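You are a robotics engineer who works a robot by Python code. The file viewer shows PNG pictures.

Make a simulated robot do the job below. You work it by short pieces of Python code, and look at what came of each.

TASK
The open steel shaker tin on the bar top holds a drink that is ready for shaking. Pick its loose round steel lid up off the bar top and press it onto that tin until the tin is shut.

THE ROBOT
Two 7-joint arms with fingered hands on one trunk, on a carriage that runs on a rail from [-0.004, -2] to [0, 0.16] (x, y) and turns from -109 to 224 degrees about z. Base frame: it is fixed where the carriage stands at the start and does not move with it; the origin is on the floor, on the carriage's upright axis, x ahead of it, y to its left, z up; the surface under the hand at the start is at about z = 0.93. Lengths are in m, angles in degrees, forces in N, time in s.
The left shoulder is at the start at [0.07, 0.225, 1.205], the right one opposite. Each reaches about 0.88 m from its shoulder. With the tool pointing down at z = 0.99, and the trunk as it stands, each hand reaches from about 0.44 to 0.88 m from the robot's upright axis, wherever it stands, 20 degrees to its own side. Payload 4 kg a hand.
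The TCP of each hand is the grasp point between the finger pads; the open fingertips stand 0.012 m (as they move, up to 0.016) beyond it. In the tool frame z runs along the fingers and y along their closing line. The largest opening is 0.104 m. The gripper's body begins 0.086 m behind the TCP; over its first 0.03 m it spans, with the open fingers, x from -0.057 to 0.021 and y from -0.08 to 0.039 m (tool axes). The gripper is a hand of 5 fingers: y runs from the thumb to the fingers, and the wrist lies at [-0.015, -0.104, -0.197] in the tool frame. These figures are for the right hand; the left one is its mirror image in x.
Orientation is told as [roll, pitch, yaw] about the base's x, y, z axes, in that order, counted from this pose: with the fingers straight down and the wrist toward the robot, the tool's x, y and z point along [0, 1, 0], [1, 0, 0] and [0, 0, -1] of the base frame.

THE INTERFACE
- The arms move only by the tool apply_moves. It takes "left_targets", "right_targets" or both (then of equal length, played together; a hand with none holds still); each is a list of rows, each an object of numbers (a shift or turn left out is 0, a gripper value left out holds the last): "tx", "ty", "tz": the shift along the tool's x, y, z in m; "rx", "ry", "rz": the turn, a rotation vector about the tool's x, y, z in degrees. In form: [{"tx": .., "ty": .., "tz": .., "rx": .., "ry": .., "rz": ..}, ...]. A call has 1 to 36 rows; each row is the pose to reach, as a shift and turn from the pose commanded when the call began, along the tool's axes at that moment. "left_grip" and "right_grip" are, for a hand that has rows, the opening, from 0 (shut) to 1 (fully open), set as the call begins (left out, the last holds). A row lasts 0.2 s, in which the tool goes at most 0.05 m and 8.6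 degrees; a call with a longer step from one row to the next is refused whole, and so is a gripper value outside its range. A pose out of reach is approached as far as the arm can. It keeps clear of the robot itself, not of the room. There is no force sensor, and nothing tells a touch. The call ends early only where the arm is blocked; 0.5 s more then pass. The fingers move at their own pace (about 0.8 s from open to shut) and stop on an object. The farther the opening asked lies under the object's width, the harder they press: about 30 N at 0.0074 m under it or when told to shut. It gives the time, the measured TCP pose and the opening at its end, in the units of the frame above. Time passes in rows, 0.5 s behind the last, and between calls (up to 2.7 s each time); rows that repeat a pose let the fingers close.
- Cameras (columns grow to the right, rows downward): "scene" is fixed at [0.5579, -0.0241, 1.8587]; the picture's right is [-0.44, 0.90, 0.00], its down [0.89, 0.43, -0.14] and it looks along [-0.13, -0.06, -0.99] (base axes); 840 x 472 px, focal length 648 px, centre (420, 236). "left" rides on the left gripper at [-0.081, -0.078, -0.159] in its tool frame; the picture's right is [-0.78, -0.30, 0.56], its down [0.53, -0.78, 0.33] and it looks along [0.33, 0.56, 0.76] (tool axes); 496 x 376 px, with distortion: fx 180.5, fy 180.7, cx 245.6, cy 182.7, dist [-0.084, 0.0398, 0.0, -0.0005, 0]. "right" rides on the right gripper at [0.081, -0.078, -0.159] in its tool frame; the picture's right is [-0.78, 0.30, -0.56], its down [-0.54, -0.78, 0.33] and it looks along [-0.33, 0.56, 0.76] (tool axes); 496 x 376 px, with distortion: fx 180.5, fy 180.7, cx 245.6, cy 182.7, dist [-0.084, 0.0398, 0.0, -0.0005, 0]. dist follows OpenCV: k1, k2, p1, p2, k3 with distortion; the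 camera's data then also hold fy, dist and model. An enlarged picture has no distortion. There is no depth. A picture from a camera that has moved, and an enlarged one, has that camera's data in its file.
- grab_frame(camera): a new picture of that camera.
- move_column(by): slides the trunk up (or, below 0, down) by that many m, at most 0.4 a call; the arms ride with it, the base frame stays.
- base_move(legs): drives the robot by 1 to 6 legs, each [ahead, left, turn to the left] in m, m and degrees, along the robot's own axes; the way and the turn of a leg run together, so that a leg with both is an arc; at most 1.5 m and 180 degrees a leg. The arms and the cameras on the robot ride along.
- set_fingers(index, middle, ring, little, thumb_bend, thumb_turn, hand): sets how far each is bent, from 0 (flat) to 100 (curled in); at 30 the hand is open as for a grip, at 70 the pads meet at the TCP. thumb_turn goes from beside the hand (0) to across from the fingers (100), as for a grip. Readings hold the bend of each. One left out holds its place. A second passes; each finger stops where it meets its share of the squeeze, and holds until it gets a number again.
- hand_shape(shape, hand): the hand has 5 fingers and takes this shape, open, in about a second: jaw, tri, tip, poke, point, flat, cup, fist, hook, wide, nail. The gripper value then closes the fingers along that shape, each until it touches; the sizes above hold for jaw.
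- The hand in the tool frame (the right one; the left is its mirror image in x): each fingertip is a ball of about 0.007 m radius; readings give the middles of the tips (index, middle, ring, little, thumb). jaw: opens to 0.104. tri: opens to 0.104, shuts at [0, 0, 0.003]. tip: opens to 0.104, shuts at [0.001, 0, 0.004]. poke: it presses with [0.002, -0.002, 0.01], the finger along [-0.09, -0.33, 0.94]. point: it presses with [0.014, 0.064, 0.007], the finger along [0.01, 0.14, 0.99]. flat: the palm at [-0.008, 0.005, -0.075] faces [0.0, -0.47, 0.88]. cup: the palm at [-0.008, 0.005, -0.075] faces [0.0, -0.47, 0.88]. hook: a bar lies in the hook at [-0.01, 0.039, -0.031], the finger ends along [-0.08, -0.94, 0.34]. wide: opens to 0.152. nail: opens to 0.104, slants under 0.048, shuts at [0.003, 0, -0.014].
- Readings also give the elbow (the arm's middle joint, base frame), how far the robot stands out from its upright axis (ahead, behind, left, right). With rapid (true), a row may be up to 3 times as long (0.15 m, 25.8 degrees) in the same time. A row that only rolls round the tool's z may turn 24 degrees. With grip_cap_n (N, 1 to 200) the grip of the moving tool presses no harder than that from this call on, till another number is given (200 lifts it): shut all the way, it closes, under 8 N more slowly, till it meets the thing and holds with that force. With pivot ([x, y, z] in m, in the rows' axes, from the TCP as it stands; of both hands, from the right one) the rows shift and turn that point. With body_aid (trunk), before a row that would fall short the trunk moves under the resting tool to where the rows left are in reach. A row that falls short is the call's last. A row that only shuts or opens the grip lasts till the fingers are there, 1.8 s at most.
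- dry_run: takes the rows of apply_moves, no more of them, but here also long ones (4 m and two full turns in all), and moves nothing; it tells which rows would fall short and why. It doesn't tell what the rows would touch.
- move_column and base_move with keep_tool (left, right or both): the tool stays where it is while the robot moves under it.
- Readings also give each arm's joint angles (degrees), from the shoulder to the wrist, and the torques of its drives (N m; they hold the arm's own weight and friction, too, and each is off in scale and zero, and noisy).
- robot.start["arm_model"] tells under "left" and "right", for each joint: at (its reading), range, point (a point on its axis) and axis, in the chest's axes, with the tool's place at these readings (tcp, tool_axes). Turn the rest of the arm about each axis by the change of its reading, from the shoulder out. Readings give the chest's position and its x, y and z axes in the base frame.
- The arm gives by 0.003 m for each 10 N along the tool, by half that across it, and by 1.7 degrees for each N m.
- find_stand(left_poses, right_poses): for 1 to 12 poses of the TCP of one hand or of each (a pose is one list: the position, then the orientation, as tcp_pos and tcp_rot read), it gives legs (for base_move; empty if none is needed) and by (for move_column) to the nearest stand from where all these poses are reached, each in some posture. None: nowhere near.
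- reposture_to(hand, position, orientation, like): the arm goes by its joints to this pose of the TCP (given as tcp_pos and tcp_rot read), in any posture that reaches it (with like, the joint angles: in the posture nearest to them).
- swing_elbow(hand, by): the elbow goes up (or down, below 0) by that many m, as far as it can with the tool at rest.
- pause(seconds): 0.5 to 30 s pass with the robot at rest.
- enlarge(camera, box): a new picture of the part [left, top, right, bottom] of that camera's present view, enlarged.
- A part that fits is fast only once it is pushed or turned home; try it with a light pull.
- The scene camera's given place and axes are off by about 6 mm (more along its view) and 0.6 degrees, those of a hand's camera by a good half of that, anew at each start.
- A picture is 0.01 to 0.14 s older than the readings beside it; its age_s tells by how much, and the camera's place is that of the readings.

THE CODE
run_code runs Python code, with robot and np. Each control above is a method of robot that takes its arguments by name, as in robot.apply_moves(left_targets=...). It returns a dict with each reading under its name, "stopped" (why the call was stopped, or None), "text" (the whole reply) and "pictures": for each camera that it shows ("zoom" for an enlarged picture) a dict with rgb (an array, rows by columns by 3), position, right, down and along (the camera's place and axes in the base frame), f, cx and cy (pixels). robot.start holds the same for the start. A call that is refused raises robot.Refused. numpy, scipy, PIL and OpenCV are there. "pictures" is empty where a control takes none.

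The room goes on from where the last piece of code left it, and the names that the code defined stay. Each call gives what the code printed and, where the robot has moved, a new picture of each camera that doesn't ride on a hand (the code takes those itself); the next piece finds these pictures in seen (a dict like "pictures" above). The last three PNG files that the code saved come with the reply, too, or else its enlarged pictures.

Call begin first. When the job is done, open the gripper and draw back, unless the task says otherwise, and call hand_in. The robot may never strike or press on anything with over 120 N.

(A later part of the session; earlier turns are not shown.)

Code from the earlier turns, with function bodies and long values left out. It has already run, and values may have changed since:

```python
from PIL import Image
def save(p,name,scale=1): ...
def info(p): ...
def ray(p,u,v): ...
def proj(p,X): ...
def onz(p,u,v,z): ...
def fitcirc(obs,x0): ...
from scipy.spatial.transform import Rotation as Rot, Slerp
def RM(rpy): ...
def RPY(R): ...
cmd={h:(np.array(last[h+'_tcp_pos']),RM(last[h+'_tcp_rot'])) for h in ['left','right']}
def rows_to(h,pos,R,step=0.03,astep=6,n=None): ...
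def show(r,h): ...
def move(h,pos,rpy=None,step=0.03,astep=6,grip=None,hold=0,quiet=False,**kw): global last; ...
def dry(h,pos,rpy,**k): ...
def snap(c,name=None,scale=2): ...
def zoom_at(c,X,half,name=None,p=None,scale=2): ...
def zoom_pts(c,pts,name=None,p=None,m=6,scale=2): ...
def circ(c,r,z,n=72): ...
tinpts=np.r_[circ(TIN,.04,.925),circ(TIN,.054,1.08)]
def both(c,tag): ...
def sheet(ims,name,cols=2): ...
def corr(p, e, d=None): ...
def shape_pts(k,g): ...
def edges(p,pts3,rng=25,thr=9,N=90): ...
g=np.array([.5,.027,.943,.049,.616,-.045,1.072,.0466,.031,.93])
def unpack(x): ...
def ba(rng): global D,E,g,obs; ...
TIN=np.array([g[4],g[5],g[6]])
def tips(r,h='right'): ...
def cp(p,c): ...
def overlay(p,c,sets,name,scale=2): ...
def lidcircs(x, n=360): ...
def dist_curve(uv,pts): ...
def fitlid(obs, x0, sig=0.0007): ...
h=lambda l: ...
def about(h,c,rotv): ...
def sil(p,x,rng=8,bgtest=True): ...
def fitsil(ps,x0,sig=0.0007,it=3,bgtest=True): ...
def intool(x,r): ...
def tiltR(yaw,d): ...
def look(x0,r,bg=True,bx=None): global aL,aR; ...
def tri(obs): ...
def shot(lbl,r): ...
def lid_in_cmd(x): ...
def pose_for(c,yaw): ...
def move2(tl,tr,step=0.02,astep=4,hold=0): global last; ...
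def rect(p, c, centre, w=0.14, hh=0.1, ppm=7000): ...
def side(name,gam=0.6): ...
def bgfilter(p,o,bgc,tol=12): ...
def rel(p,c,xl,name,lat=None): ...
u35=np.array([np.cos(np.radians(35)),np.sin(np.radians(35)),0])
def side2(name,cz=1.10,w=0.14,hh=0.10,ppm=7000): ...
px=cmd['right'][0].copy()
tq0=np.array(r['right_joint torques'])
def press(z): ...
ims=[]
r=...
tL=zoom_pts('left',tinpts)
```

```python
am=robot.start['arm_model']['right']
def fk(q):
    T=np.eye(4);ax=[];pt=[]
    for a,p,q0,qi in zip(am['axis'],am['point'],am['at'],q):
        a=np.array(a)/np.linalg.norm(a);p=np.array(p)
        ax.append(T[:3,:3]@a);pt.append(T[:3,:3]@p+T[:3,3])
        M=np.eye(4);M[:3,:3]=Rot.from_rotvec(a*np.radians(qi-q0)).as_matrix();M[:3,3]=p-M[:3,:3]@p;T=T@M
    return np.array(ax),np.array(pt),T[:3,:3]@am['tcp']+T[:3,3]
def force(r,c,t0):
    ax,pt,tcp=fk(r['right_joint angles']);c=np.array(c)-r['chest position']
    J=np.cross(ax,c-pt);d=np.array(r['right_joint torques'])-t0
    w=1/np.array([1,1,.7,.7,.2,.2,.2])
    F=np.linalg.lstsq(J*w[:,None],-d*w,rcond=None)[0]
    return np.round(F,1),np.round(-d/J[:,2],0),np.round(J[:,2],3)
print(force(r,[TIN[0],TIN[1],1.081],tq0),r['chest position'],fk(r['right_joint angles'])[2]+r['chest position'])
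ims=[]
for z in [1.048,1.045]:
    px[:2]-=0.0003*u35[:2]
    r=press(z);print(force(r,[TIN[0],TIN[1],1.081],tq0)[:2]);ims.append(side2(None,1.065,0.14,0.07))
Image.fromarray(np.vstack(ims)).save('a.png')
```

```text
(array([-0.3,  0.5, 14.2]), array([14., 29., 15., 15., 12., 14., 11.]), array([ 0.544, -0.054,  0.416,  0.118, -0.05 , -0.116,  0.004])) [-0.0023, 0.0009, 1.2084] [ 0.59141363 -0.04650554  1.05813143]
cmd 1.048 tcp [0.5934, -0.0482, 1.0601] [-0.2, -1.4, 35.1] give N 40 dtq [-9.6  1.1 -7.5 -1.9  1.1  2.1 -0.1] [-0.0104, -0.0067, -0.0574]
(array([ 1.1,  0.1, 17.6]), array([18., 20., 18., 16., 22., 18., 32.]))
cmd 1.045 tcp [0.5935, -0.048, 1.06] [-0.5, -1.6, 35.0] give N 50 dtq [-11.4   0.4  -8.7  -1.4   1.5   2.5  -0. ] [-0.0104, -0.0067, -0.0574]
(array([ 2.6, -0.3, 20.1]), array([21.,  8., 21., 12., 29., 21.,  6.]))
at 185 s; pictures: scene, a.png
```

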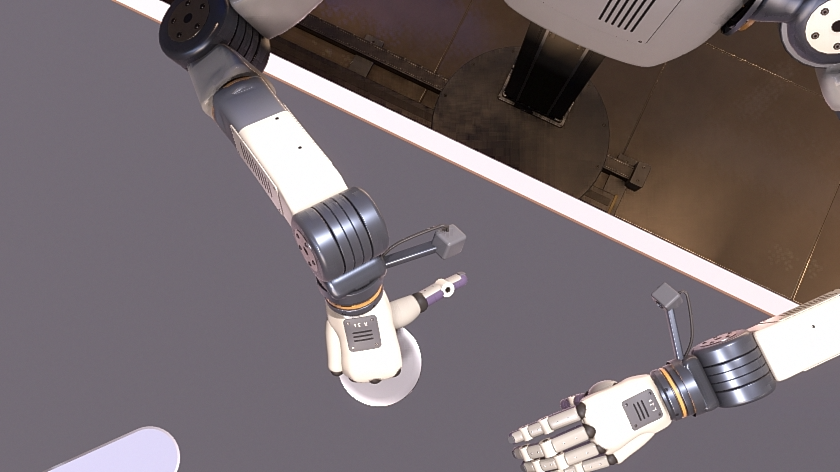

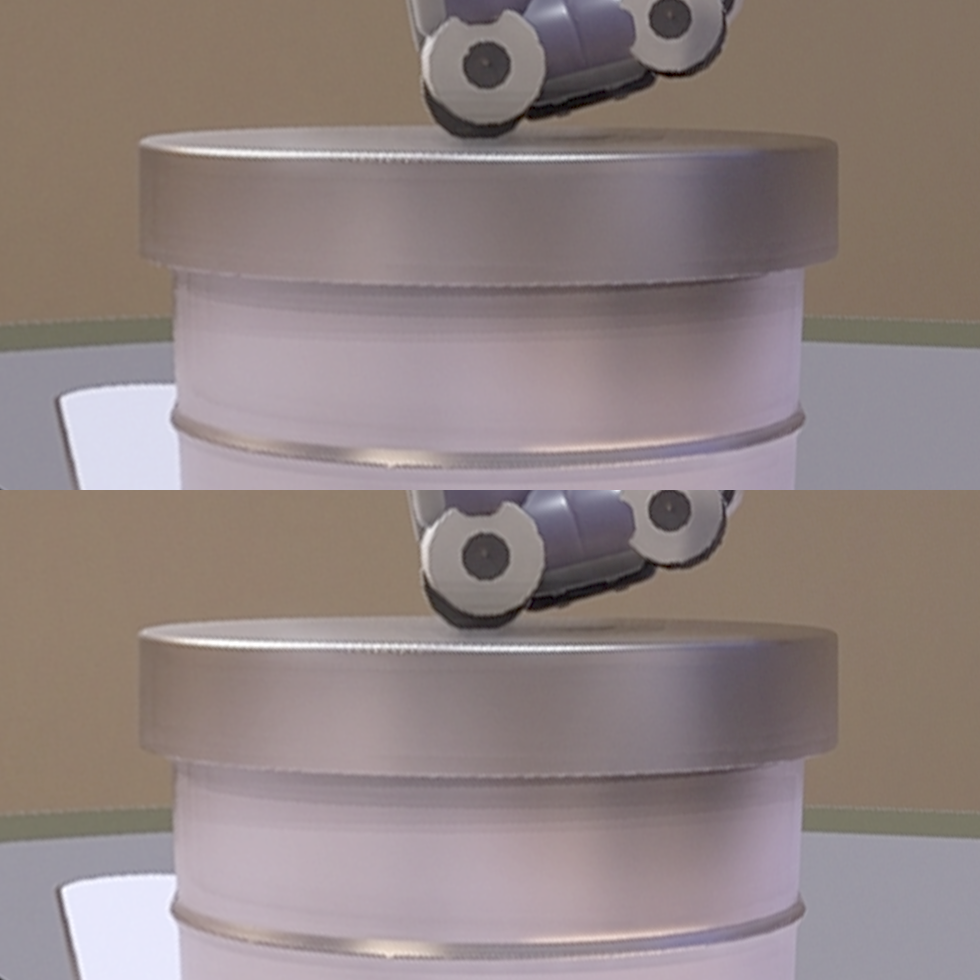

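```python
ims=[]
for z in [1.041,1.037,1.033,1.029]:
    r=press(z);F=force(r,[TIN[0],TIN[1],1.081],tq0);print(F[:2],r['chest position'],r['stopped']);ims.append(side2(None,1.065,0.14,0.07))
    if r['stopped'] or F[0][2]>42 or np.hypot(*F[0][:2])>0.22*F[0][2]: break
    px[:2]+=np.clip(F[0][:2]*0.00012,-.0005,.0005)
Image.fromarray(np.vstack(ims[:2])).save('a.png')
if len(ims)>2: Image.fromarray(np.vstack(ims[2:])).save('b.png')
```

```text
cmd 1.041 tcp [0.5922, -0.0469, 1.0587] [-0.5, -2.0, 35.0] give N 59 dtq [-14.1   1.4 -11.6  -2.3   1.8   3.2  -0. ] [-0.01, -0.0065, -0.0591]
(array([ 2.4, -0.1, 26.2]), array([26., 25., 28., 19., 34., 27.,  7.])) [-0.0029, 0.0, 1.2085] None
cmd 1.037 tcp [0.5923, -0.0468, 1.0584] [-0.6, -2.7, 35.1] give N 71 dtq [-19.    1.4 -14.6  -2.7   2.5   4.2  -0.1] [-0.01, -0.0065, -0.0591]
(array([ 4.4,  0.1, 33.6]), array([35., 25., 35., 22., 47., 36., 19.])) [-0.0026, 0.0005, 1.209] None
cmd 1.033 tcp [0.5925, -0.0466, 1.0582] [-0.7, -3.0, 34.9] give N 84 dtq [-22.4   1.4 -17.4  -3.2   3.    5.   -0.1] [-0.01, -0.0065, -0.0591]
(array([ 5. , -0.4, 39.7]), array([41., 25., 41., 26., 56., 42., 15.])) [-0.0037, -0.0001, 1.2083] None
cmd 1.029 tcp [0.5938, -0.0466, 1.0569] [-0.8, -3.4, 35.0] give N 93 dtq [-24.2   1.4 -19.5  -3.8   3.2   5.4  -0.1] [-0.009, -0.0075, -0.0579]
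(array([ 4.4, -0.7, 44.1]), array([44., 25., 46., 30., 58., 46., 33.])) [-0.0046, 0.001, 1.2103] None
at 189 s; pictures: scene, a.png, b.png
```

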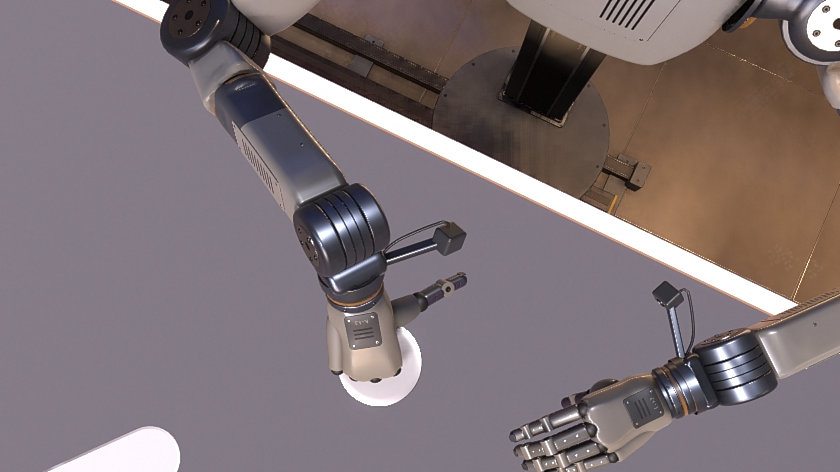

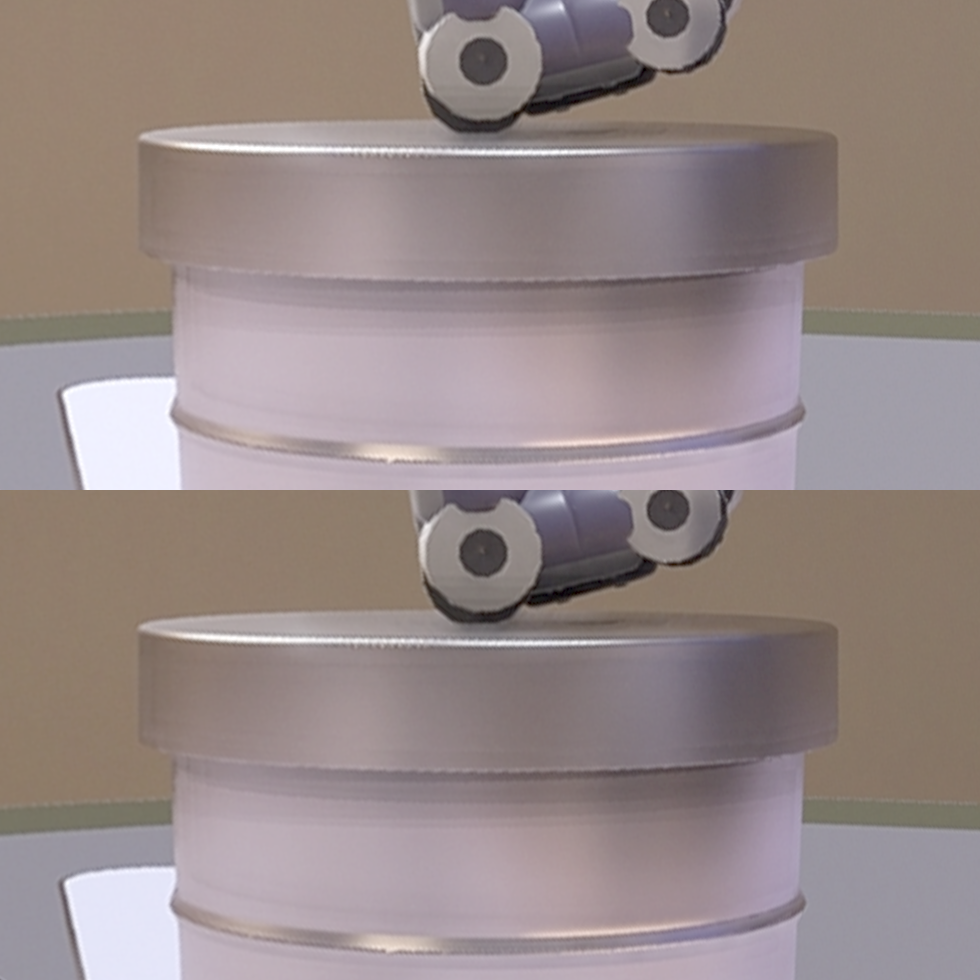

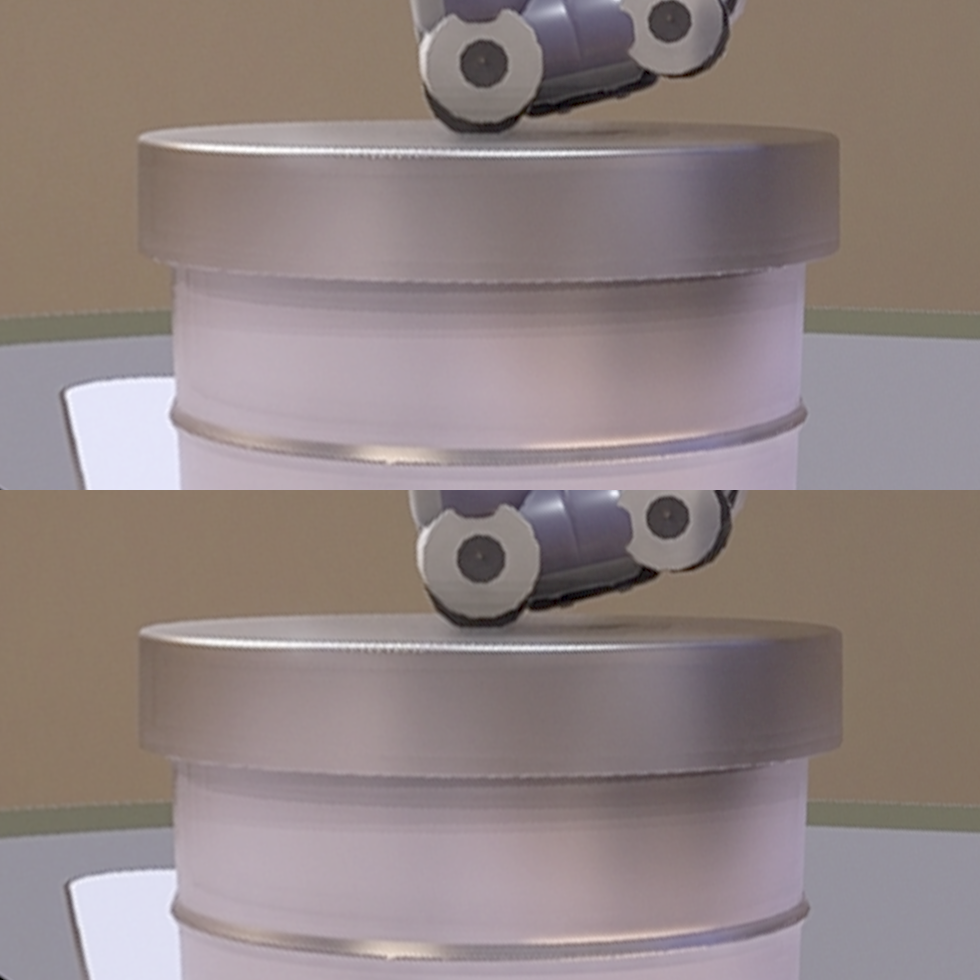

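```python
r=robot.pause(seconds=1.5);print(force(r,[TIN[0],TIN[1],1.081],tq0)[0])
r=move('right',np.r_[px[:2],1.066],step=0.003,hold=1)
r=move('right',np.r_[px[:2],1.15],step=0.015)
pS,imS1,rt,dd=side('a.png')
tL=zoom_pts('left',tinpts);overlay(tL,'left',[(shape_pts('tin',g)[::2],(0,255,0))],'b.png')
```

```text
[ 4.2 -0.8 44.1]
t 193.0 right [0.5922, -0.0492, 1.0653] [0.0, 0.0, 35.0] w 0.0911 stopped None q [74.1, 29.0, -59.0, 98.6, -118.2, 81.2, -154.0]
t 194.6 right [0.592, -0.0485, 1.1514] [0.0, 0.0, 35.0] w 0.0911 stopped None q [81.9, 26.0, -54.9, 94.6, -113.0, 88.7, -155.1]
at 195 s; pictures: scene, a.png, b.png
```

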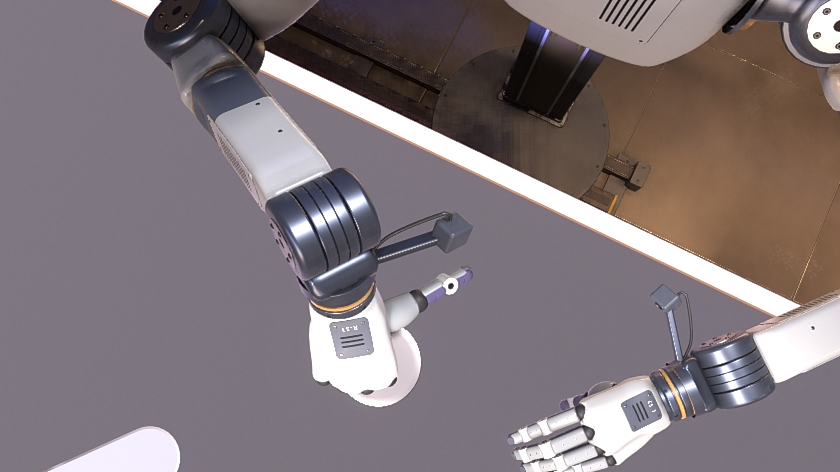

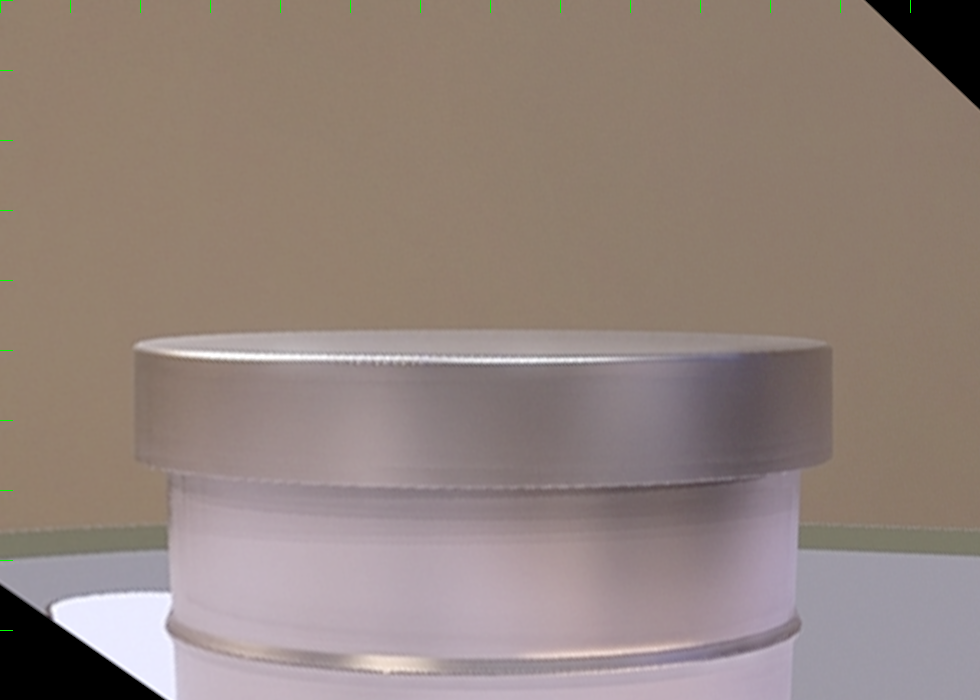

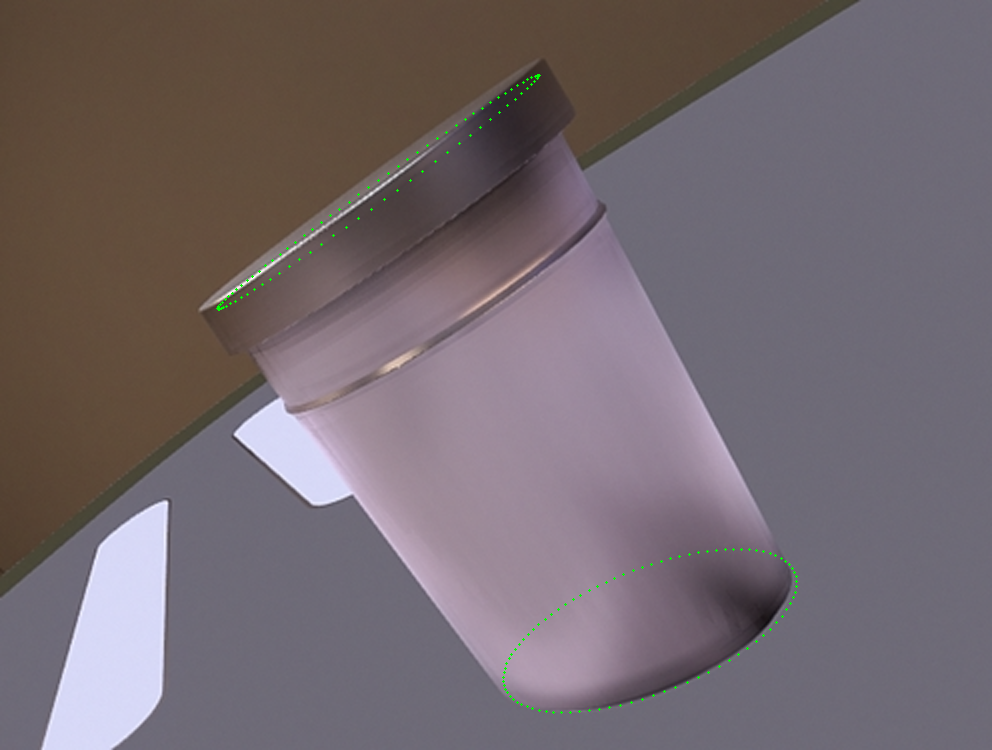

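```python
r=robot.hand_shape(shape='wide',hand='right');r=robot.pause(seconds=1)
r=move('right',cmd['right'][0],grip=0.5,hold=2,quiet=True)
r=move('right',cmd['right'][0],grip=0.84,hold=2,quiet=True)
r=robot.set_fingers(thumb_bend=64,thumb_turn=99.5,hand='right');r=robot.pause(seconds=1.5)
r=robot.set_fingers(thumb_bend=34,thumb_turn=99.5,hand='right');r=robot.pause(seconds=1.5);print(r['right_fingertips'])
Rg=tiltR(35,np.array([0,0.07,1])/np.linalg.norm([0,0.07,1]))
ctool=np.array([-0.003,0.0095,-0.0001])
Gp=np.r_[TIN[:2],1.0735]-Rg@ctool;print(Gp)
r=move('right',Gp+[0,0,0.035],Rg,step=0.012,astep=2)
r=move('right',Gp+[0,0,0.017],Rg,step=0.006,hold=1,grip_cap_n=14);print(r['right_fingertips'])
pS,imS,rt,dd=side('a.png')
```

```text
[[0.0067, 0.0707, -0.0044], [-0.0103, 0.0711, -0.0027], [-0.0264, 0.0709, -0.007], [-0.0423, 0.0678, -0.0273], [0.0014, -0.0549, 0.0034]]
[ 0.60240424 -0.04594671  1.07406362]
t 206.3 right [0.6045, -0.0462, 1.1094] [0.2, 3.8, 35.0] w 0.1104 stopped None q [79.8, 24.6, -57.8, 90.7, -113.8, 87.2, -157.0]
t 207.4 right [0.6043, -0.0463, 1.0913] [0.1, 3.8, 35.0] w 0.1104 stopped None q [78.0, 25.2, -58.8, 91.6, -115.0, 85.5, -156.8]
[[0.0067, 0.0707, -0.0044], [-0.0103, 0.0711, -0.0027], [-0.0264, 0.0709, -0.007], [-0.0423, 0.0678, -0.0273], [0.0014, -0.0549, 0.0034]]
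at 207 s; pictures: scene, a.png
```

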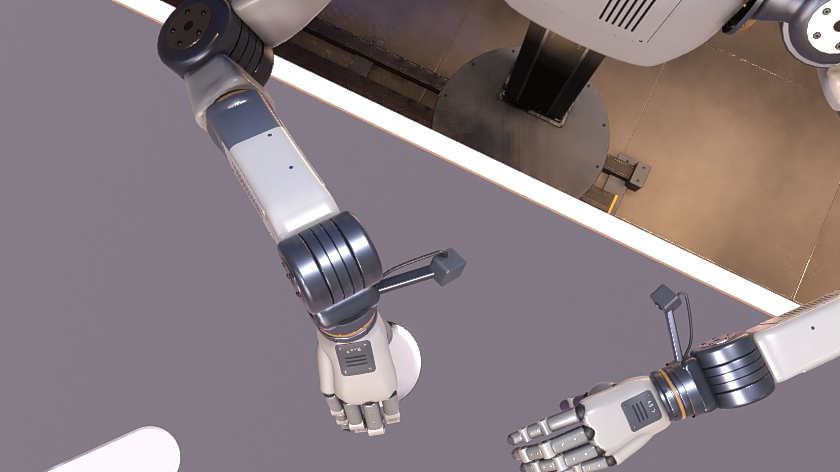

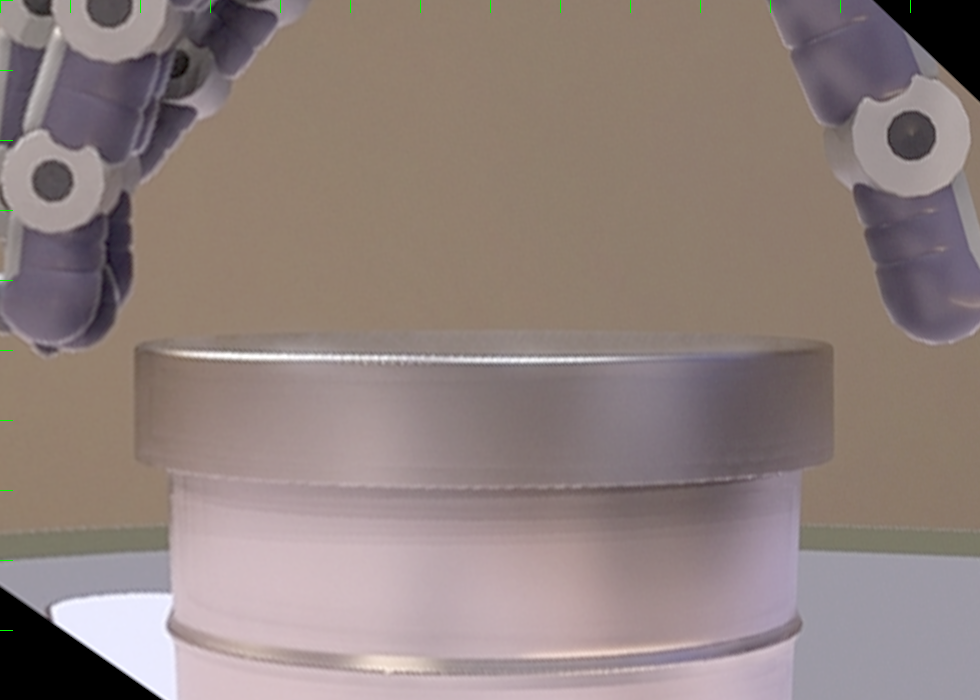

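```python
r=move('right',Gp+[0,0,0.0005],Rg,step=0.005)
Gq=Gp+[0,0,0.0005]-0.004*u35
r=move('right',Gq,Rg,step=0.001,hold=1);tq1=np.array(r['right_joint torques']);print(tq1)
pS,imS,rt,dd=side('a.png')
r=robot.set_fingers(thumb_bend=62,thumb_turn=99.5,hand='right');r=robot.pause(seconds=1.5);print(r['right_fingertips'],force(r,[TIN[0],TIN[1],1.075],tq1)[0])
pS,imS,rt,dd=side('b.png')
tL0=zoom_pts('left',tinpts);overlay(tL0,'left',[(shape_pts('tin',g)[::2],(0,255,0))],'c.png')
```

```text
t 208.5 right [0.6031, -0.0449, 1.0732] [0.2, 3.8, 35.0] w 0.1104 stopped None q [76.5, 25.6, -59.6, 92.5, -116.0, 84.1, -156.3]
t 209.8 right [0.6003, -0.0474, 1.0736] [0.2, 3.8, 35.0] w 0.1108 stopped None q [75.8, 26.0, -58.6, 93.4, -116.3, 84.9, -156.3]
[18.65 -0.33  6.94  1.88 -0.4  -0.57  0.04]
[[0.0062, 0.0708, -0.0044], [-0.0103, 0.0711, -0.0027], [-0.0264, 0.0709, -0.007], [-0.0423, 0.0678, -0.0273], [-0.0048, -0.0399, 0.0053]] [-0.7 -0.5 -0.8]
at 213 s; pictures: scene, a.png, b.png, c.png
```

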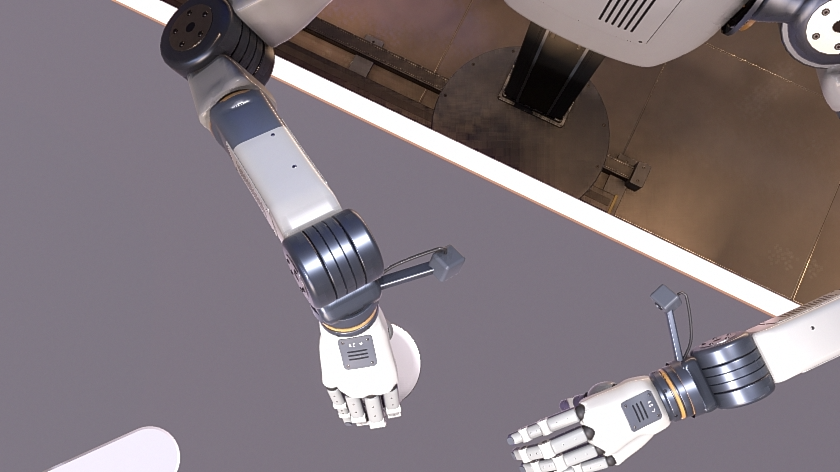

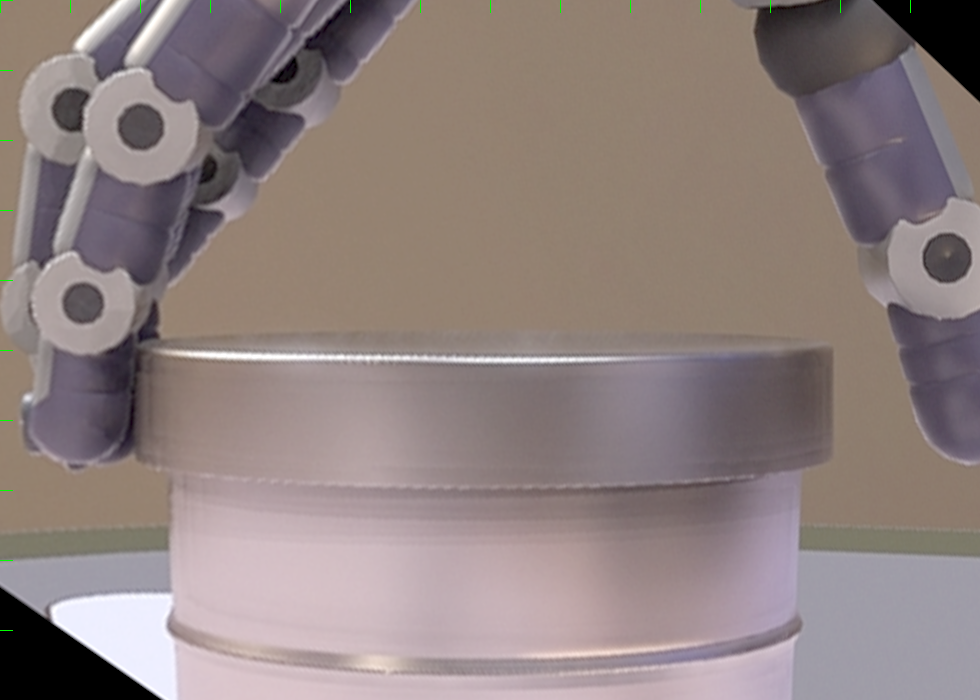

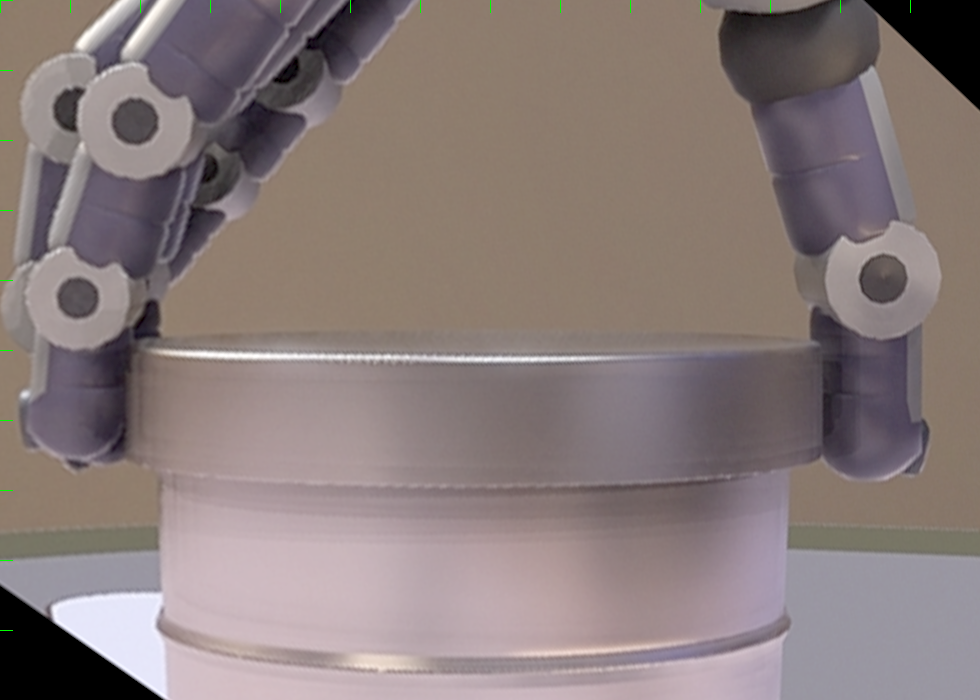

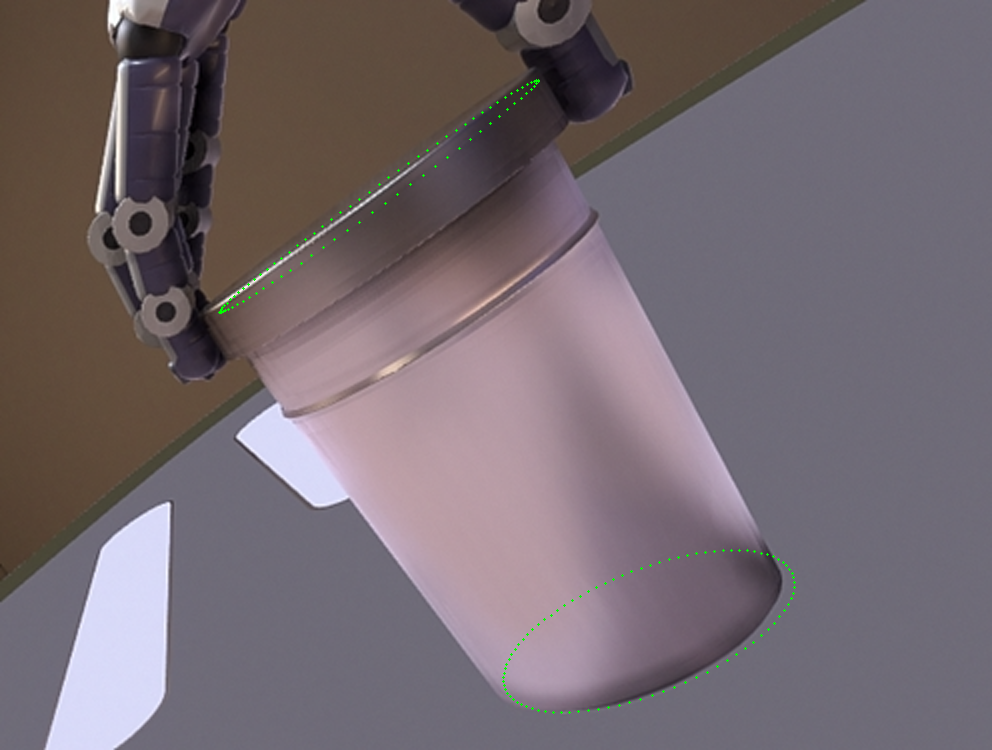

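```python
r=move('right',Gq+[0,0,0.006],Rg,step=0.002,hold=1);print(r['right_fingertips'],force(r,[TIN[0],TIN[1],1.075],tq1)[0])
pS,imS,rt,dd=side('b.png')
tL1=zoom_pts('left',tinpts);overlay(tL1,'left',[(shape_pts('tin',g)[::2],(0,255,0))],'c.png')
```

```text
t 213.7 right [0.5994, -0.0485, 1.0784] [0.2, 3.8, 35.1] w 0.0965 stopped None q [76.5, 25.9, -58.4, 93.3, -115.9, 85.3, -156.3]
[[0.0062, 0.0708, -0.0044], [-0.0103, 0.0711, -0.0027], [-0.0264, 0.0709, -0.007], [-0.0423, 0.0678, -0.0273], [-0.0048, -0.0399, 0.0053]] [ 0.1 -0.2 -1.5]
at 214 s; pictures: scene, b.png, c.png
```

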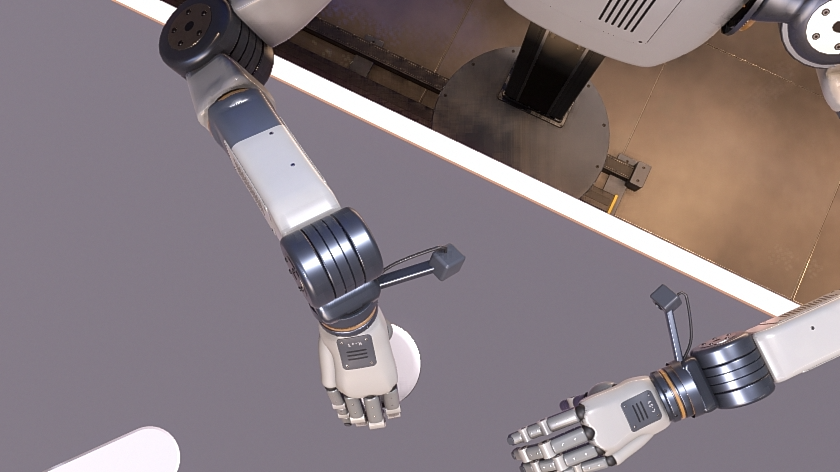

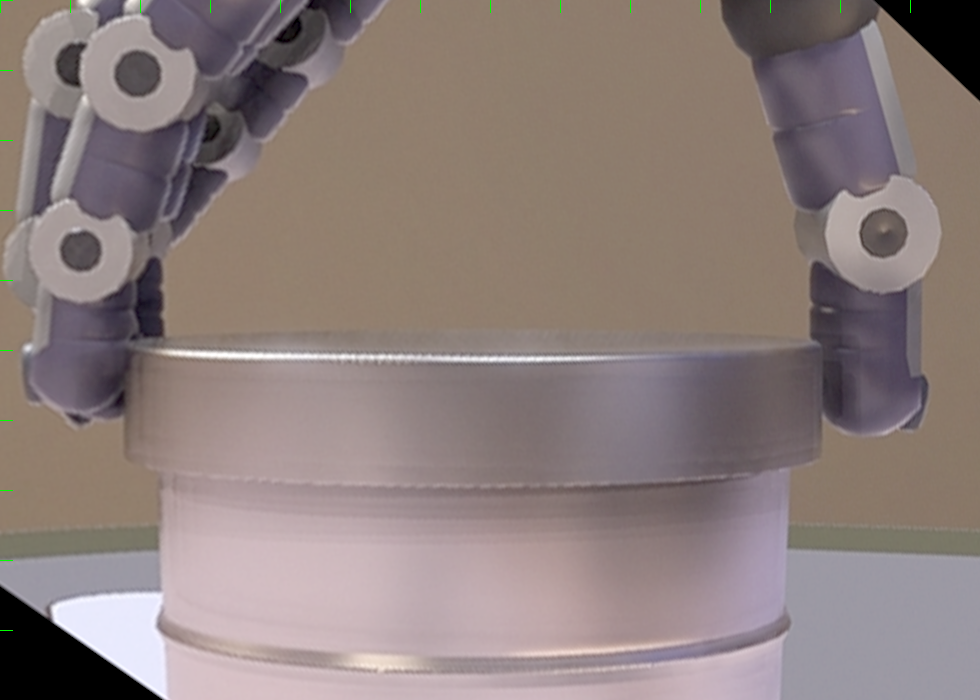

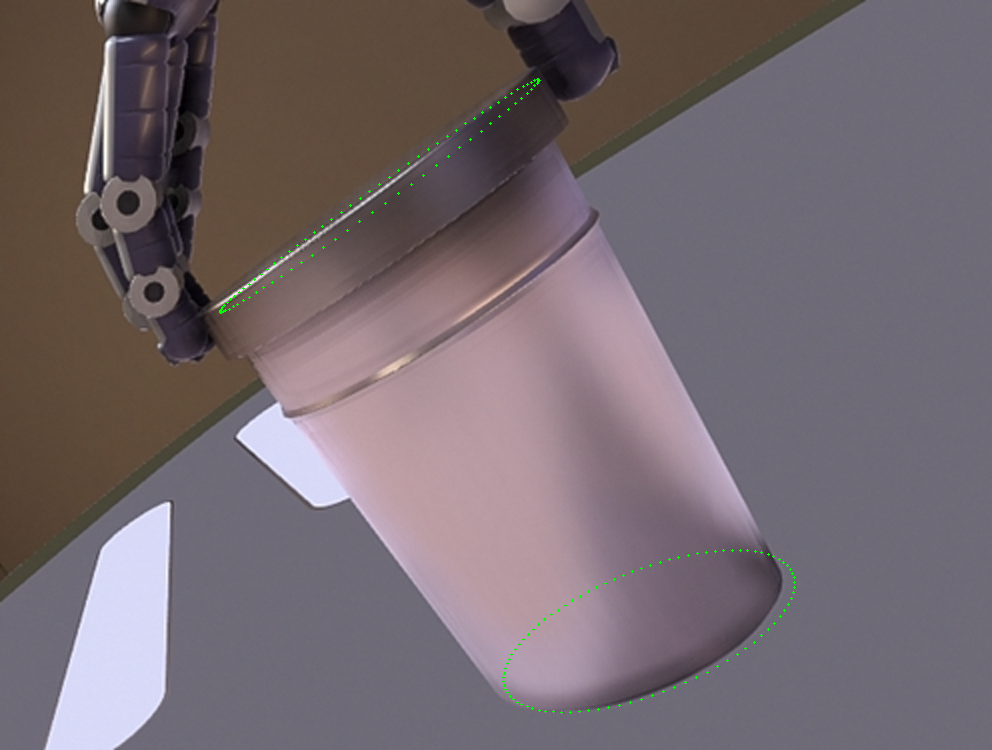

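```python
Gq=Gq-0.002*u35
r=move('right',Gq,Rg,step=0.002,hold=1,grip_cap_n=20)
r=robot.set_fingers(thumb_bend=70,thumb_turn=99.5,hand='right');print(r['right_fingertips'])
r=robot.pause(seconds=3);print(r['right_fingertips'],force(r,[TIN[0],TIN[1],1.075],tq1)[0])
pS,imS,rt,dd=side('a.png')
r=move('right',Gq+[0,0,0.006],Rg,step=0.002,hold=2);print(r['right_fingertips'],force(r,[TIN[0],TIN[1],1.075],tq1)[0])
pS,imS,rt,dd=side('b.png')
tL1=zoom_pts('left',tinpts);overlay(tL1,'left',[(shape_pts('tin',g)[::2],(0,255,0))],'c.png')
```

```text
t 214.8 right [0.5981, -0.0486, 1.0753] [0.2, 3.6, 35.0] w 0.0959 stopped None q [75.9, 26.3, -58.6, 94.0, -116.2, 84.9, -156.1]
[[0.0058, 0.0711, -0.0049], [-0.0103, 0.0711, -0.0027], [-0.0264, 0.0709, -0.007], [-0.0423, 0.0678, -0.0273], [-0.0039, -0.048, 0.0029]]
[[0.0058, 0.0711, -0.0049], [-0.0103, 0.0711, -0.0027], [-0.0264, 0.0709, -0.007], [-0.0423, 0.0678, -0.0273], [-0.0039, -0.048, 0.0029]] [0.7 0.6 0.3]
t 220.0 right [0.5986, -0.0492, 1.0805] [0.2, 3.8, 35.1] w 0.1035 stopped None q [76.5, 26.1, -58.5, 93.5, -115.7, 85.4, -156.2]
[[0.0056, 0.07, -0.0053], [-0.0103, 0.0711, -0.0027], [-0.0264, 0.0709, -0.007], [-0.0423, 0.0678, -0.0273], [-0.0049, -0.0467, 0.0028]] [ 0.1  0.1 -0.6]
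at 220 s; pictures: scene, a.png, b.png, c.png
```

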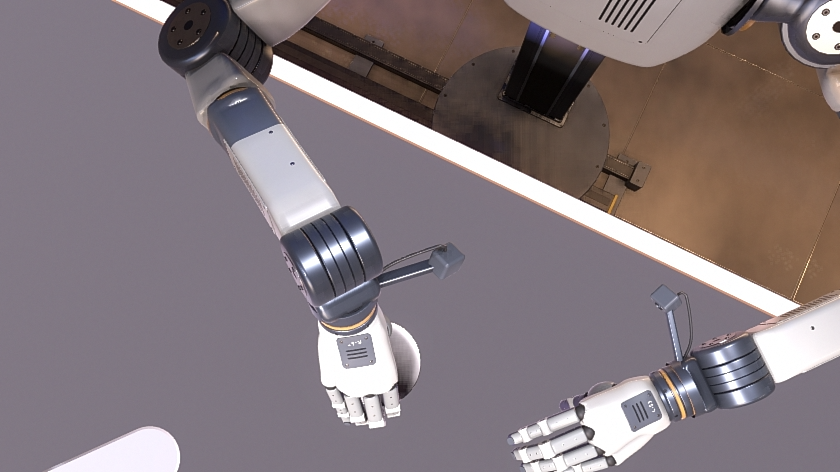

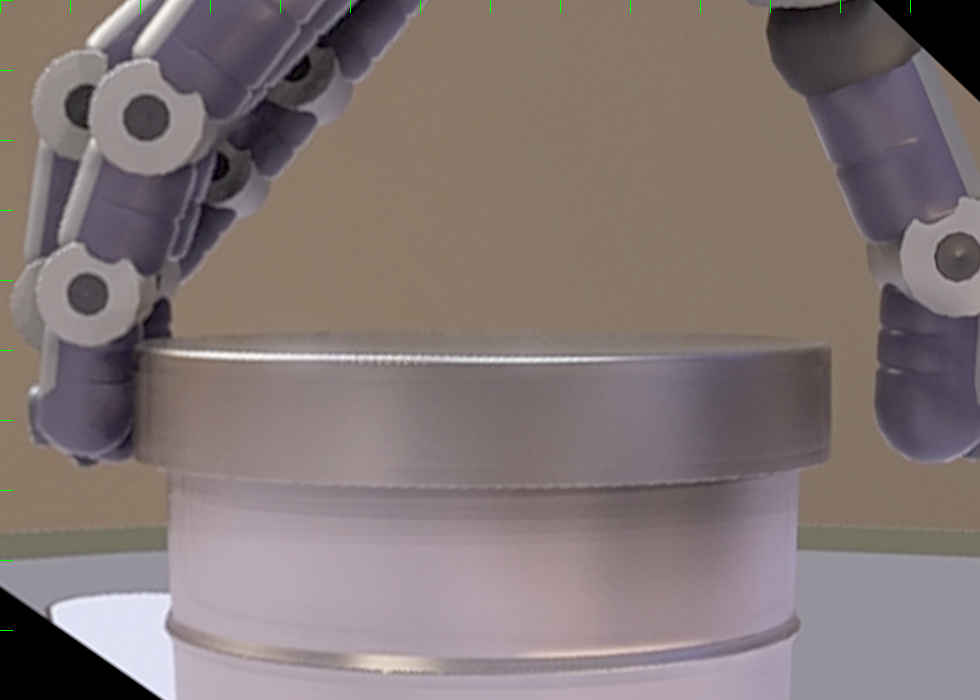

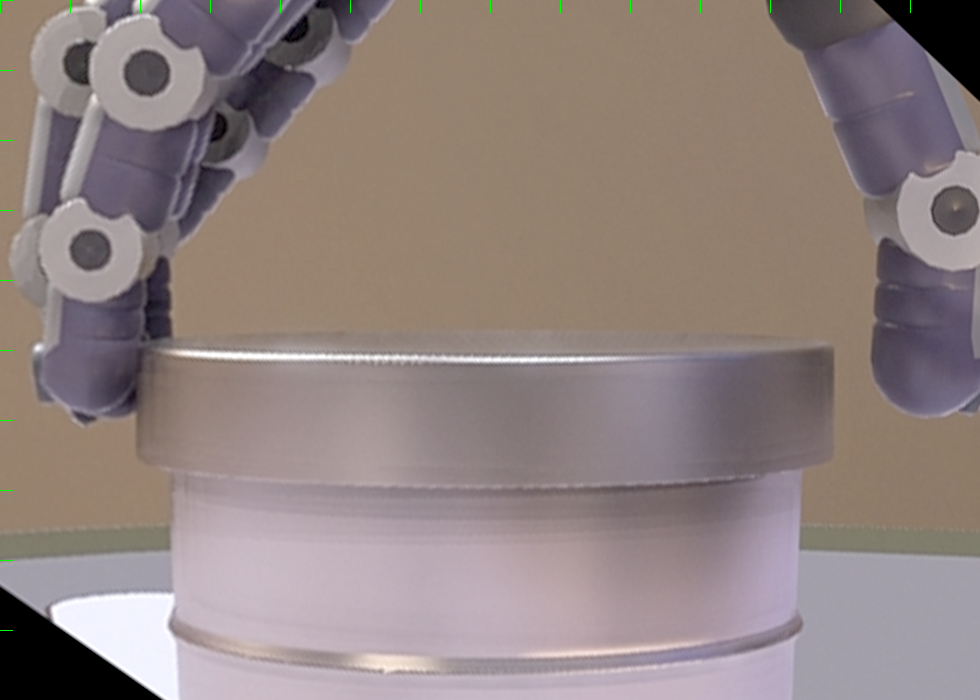

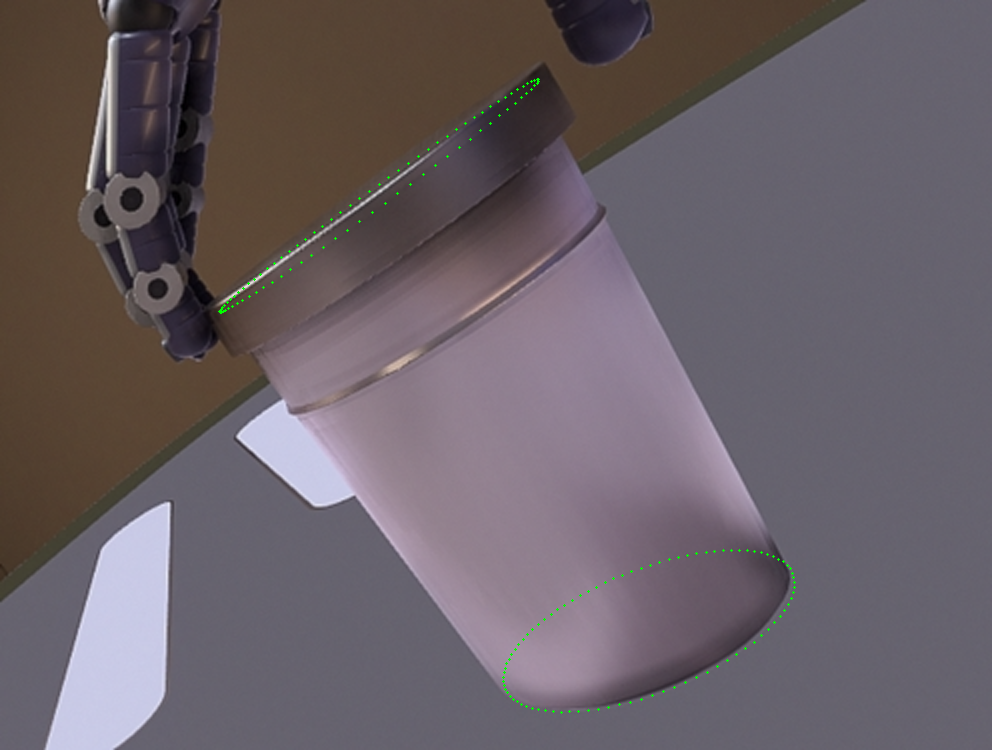

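```python
r=move('right',cmd['right'][0]+0.002*u35,grip_cap_n=200)
r=robot.hand_shape(shape='wide',hand='right')
r=move('right',cmd['right'][0]+[0,0,0.035],step=0.012)
r=move('right',cmd['right'][0],grip=0.5,hold=2,quiet=True)
r=move('right',cmd['right'][0],grip=0.8,hold=2,quiet=True)
xs=look(np.r_[TIN[:2],1.0794,0,0],r,bg=False)
a=zoom_pts('scene',np.r_[circ(TIN,.055,1.08)],m=2)
overlay(a,'scene',[(np.r_[lidcircs(np.r_[TIN[:2],1.0794,0,0],90)],(255,255,0))],'a.png',1)
d=np.array([-0.07,0,1]);Rs=tiltR(35,d/np.linalg.norm(d))
Gs=np.r_[TIN[:2],1.0735]-Rs@np.array([-0.006,-0.002,0.0035]);print(Gs)
r=move('right',Gs+[0,0,0.02],Rs,step=0.008,astep=2)
r=move('right',Gs,Rs,step=0.005,hold=1);tq1=np.array(r['right_joint torques']);print(r['right_fingertips'])
pS,imS,rt,dd=side('b.png')
```

```text
t 220.6 right [0.599, -0.0496, 1.0806] [0.2, 3.8, 35.1] w 0.1029 stopped None q [76.6, 25.9, -58.5, 93.2, -115.7, 85.3, -156.4]
t 222.6 right [0.5992, -0.048, 1.1148] [0.2, 3.8, 35.1] w 0.1514 stopped None q [80.4, 25.0, -57.5, 91.7, -113.3, 88.1, -156.4]
lid top [ 0.6128 -0.0437  1.0786] tilt [-2.54 -2.97] n [132, 109] rms 0.55 shift [-0.3 -0.1  0.7  0.3  0.1 -0.7]
in tool [-0.0042  0.016   0.0351] normal [ 3.98 -4.75]
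[ 0.61023906 -0.03711462  1.07741043]
t 227.4 right [0.6108, -0.0368, 1.0974] [4.2, 0.3, 35.2] w 0.1213 stopped None q [76.7, 25.4, -56.5, 91.1, -114.0, 81.9, -156.7]
t 228.8 right [0.6111, -0.038, 1.0784] [4.2, 0.3, 35.2] w 0.1213 stopped None q [74.8, 26.0, -57.4, 91.8, -115.1, 80.1, -156.8]
[[0.0054, 0.0665, -0.002], [-0.011, 0.0681, -0.0011], [-0.0271, 0.068, -0.0056], [-0.0431, 0.0659, -0.0253], [0.0007, -0.0678, -0.0045]]
at 229 s; pictures: scene, a.png, b.png
```

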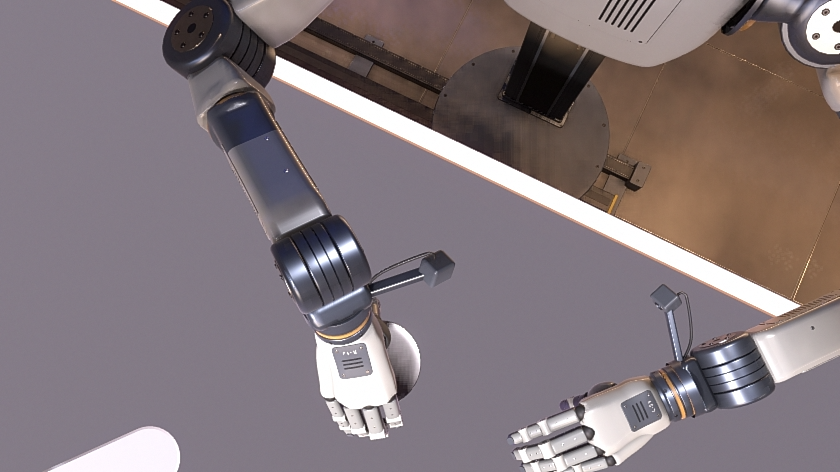

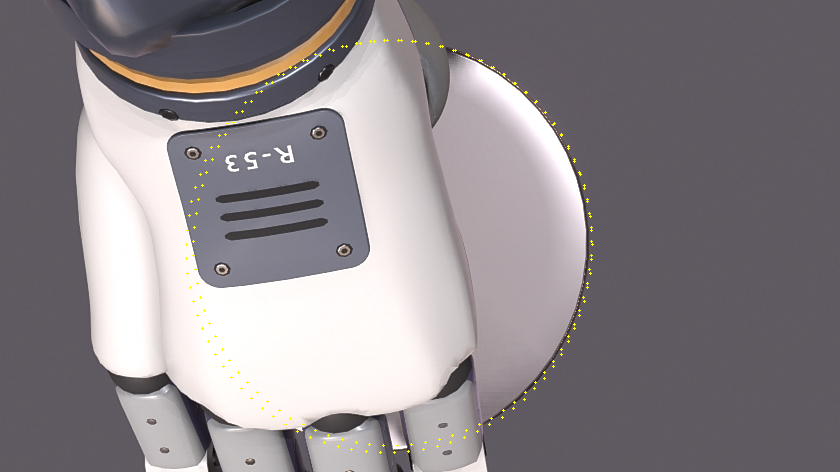

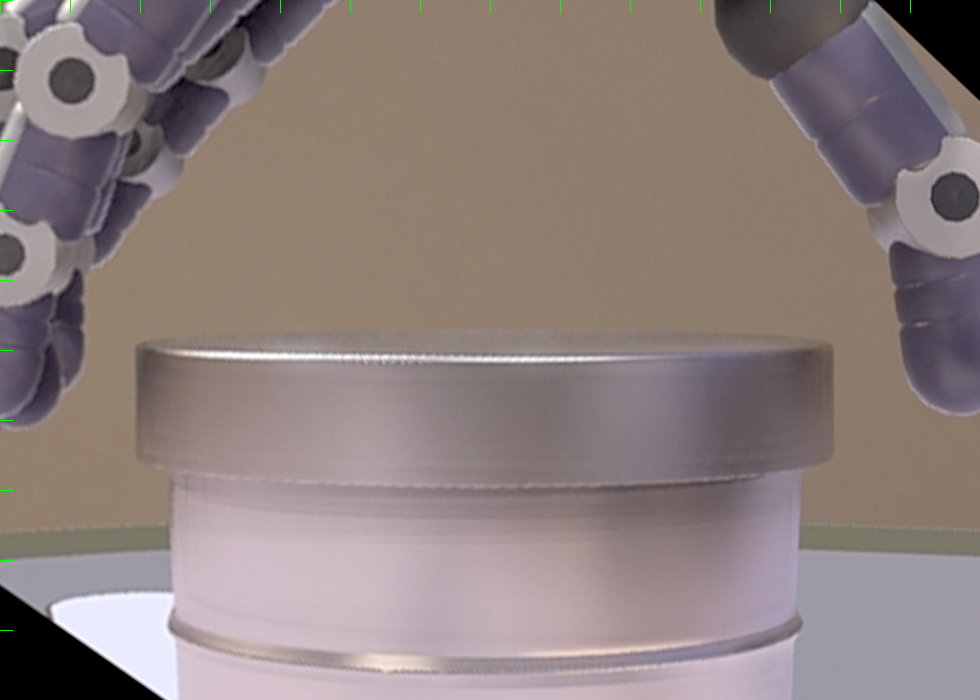

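```python
r=move('right',Gs,Rs,grip=0.7,hold=2,grip_cap_n=20)
r=move('right',Gs,Rs,grip=0.56,hold=5);print(r['right_fingertips'],force(r,[TIN[0],TIN[1],1.075],tq1)[0])
pS,imS,rt,dd=side('a.png')
r=move('right',Gs+[0,0,0.006],Rs,step=0.002,hold=2);print(r['right_fingertips'],force(r,[TIN[0],TIN[1],1.075],tq1)[0])
pS,imS,rt,dd=side('b.png')
tL1=zoom_pts('left',tinpts);overlay(tL1,'left',[(shape_pts('tin',g)[::2],(0,255,0))],'c.png')
```

```text
t 230.0 right [0.611, -0.0379, 1.0786] [4.2, 0.3, 35.2] w 0.1072 stopped None q [74.8, 26.0, -57.4, 91.8, -115.1, 80.1, -156.8]
t 232.0 right [0.6111, -0.0362, 1.0783] [4.2, 0.2, 35.2] w 0.093 stopped None q [74.8, 26.0, -57.3, 91.8, -115.0, 80.0, -156.7]
[[0.0064, 0.0561, 0.004], [-0.0109, 0.054, 0.0038], [-0.0283, 0.0494, -0.0001], [-0.0422, 0.0506, -0.0156], [0.0014, -0.053, 0.003]] [-0.9  0.3  3. ]
t 233.3 right [0.6111, -0.0355, 1.0808] [4.1, 0.3, 35.2] w 0.0914 stopped None q [75.2, 25.8, -57.3, 91.7, -114.8, 80.4, -156.6]
[[0.0057, 0.0551, 0.0041], [-0.0109, 0.054, 0.0038], [-0.0283, 0.0494, -0.0001], [-0.0422, 0.0506, -0.0156], [-0.0002, -0.0526, 0.0021]] [ 0.2  0.5 -4.8]
at 233 s; pictures: scene, a.png, b.png, c.png
```

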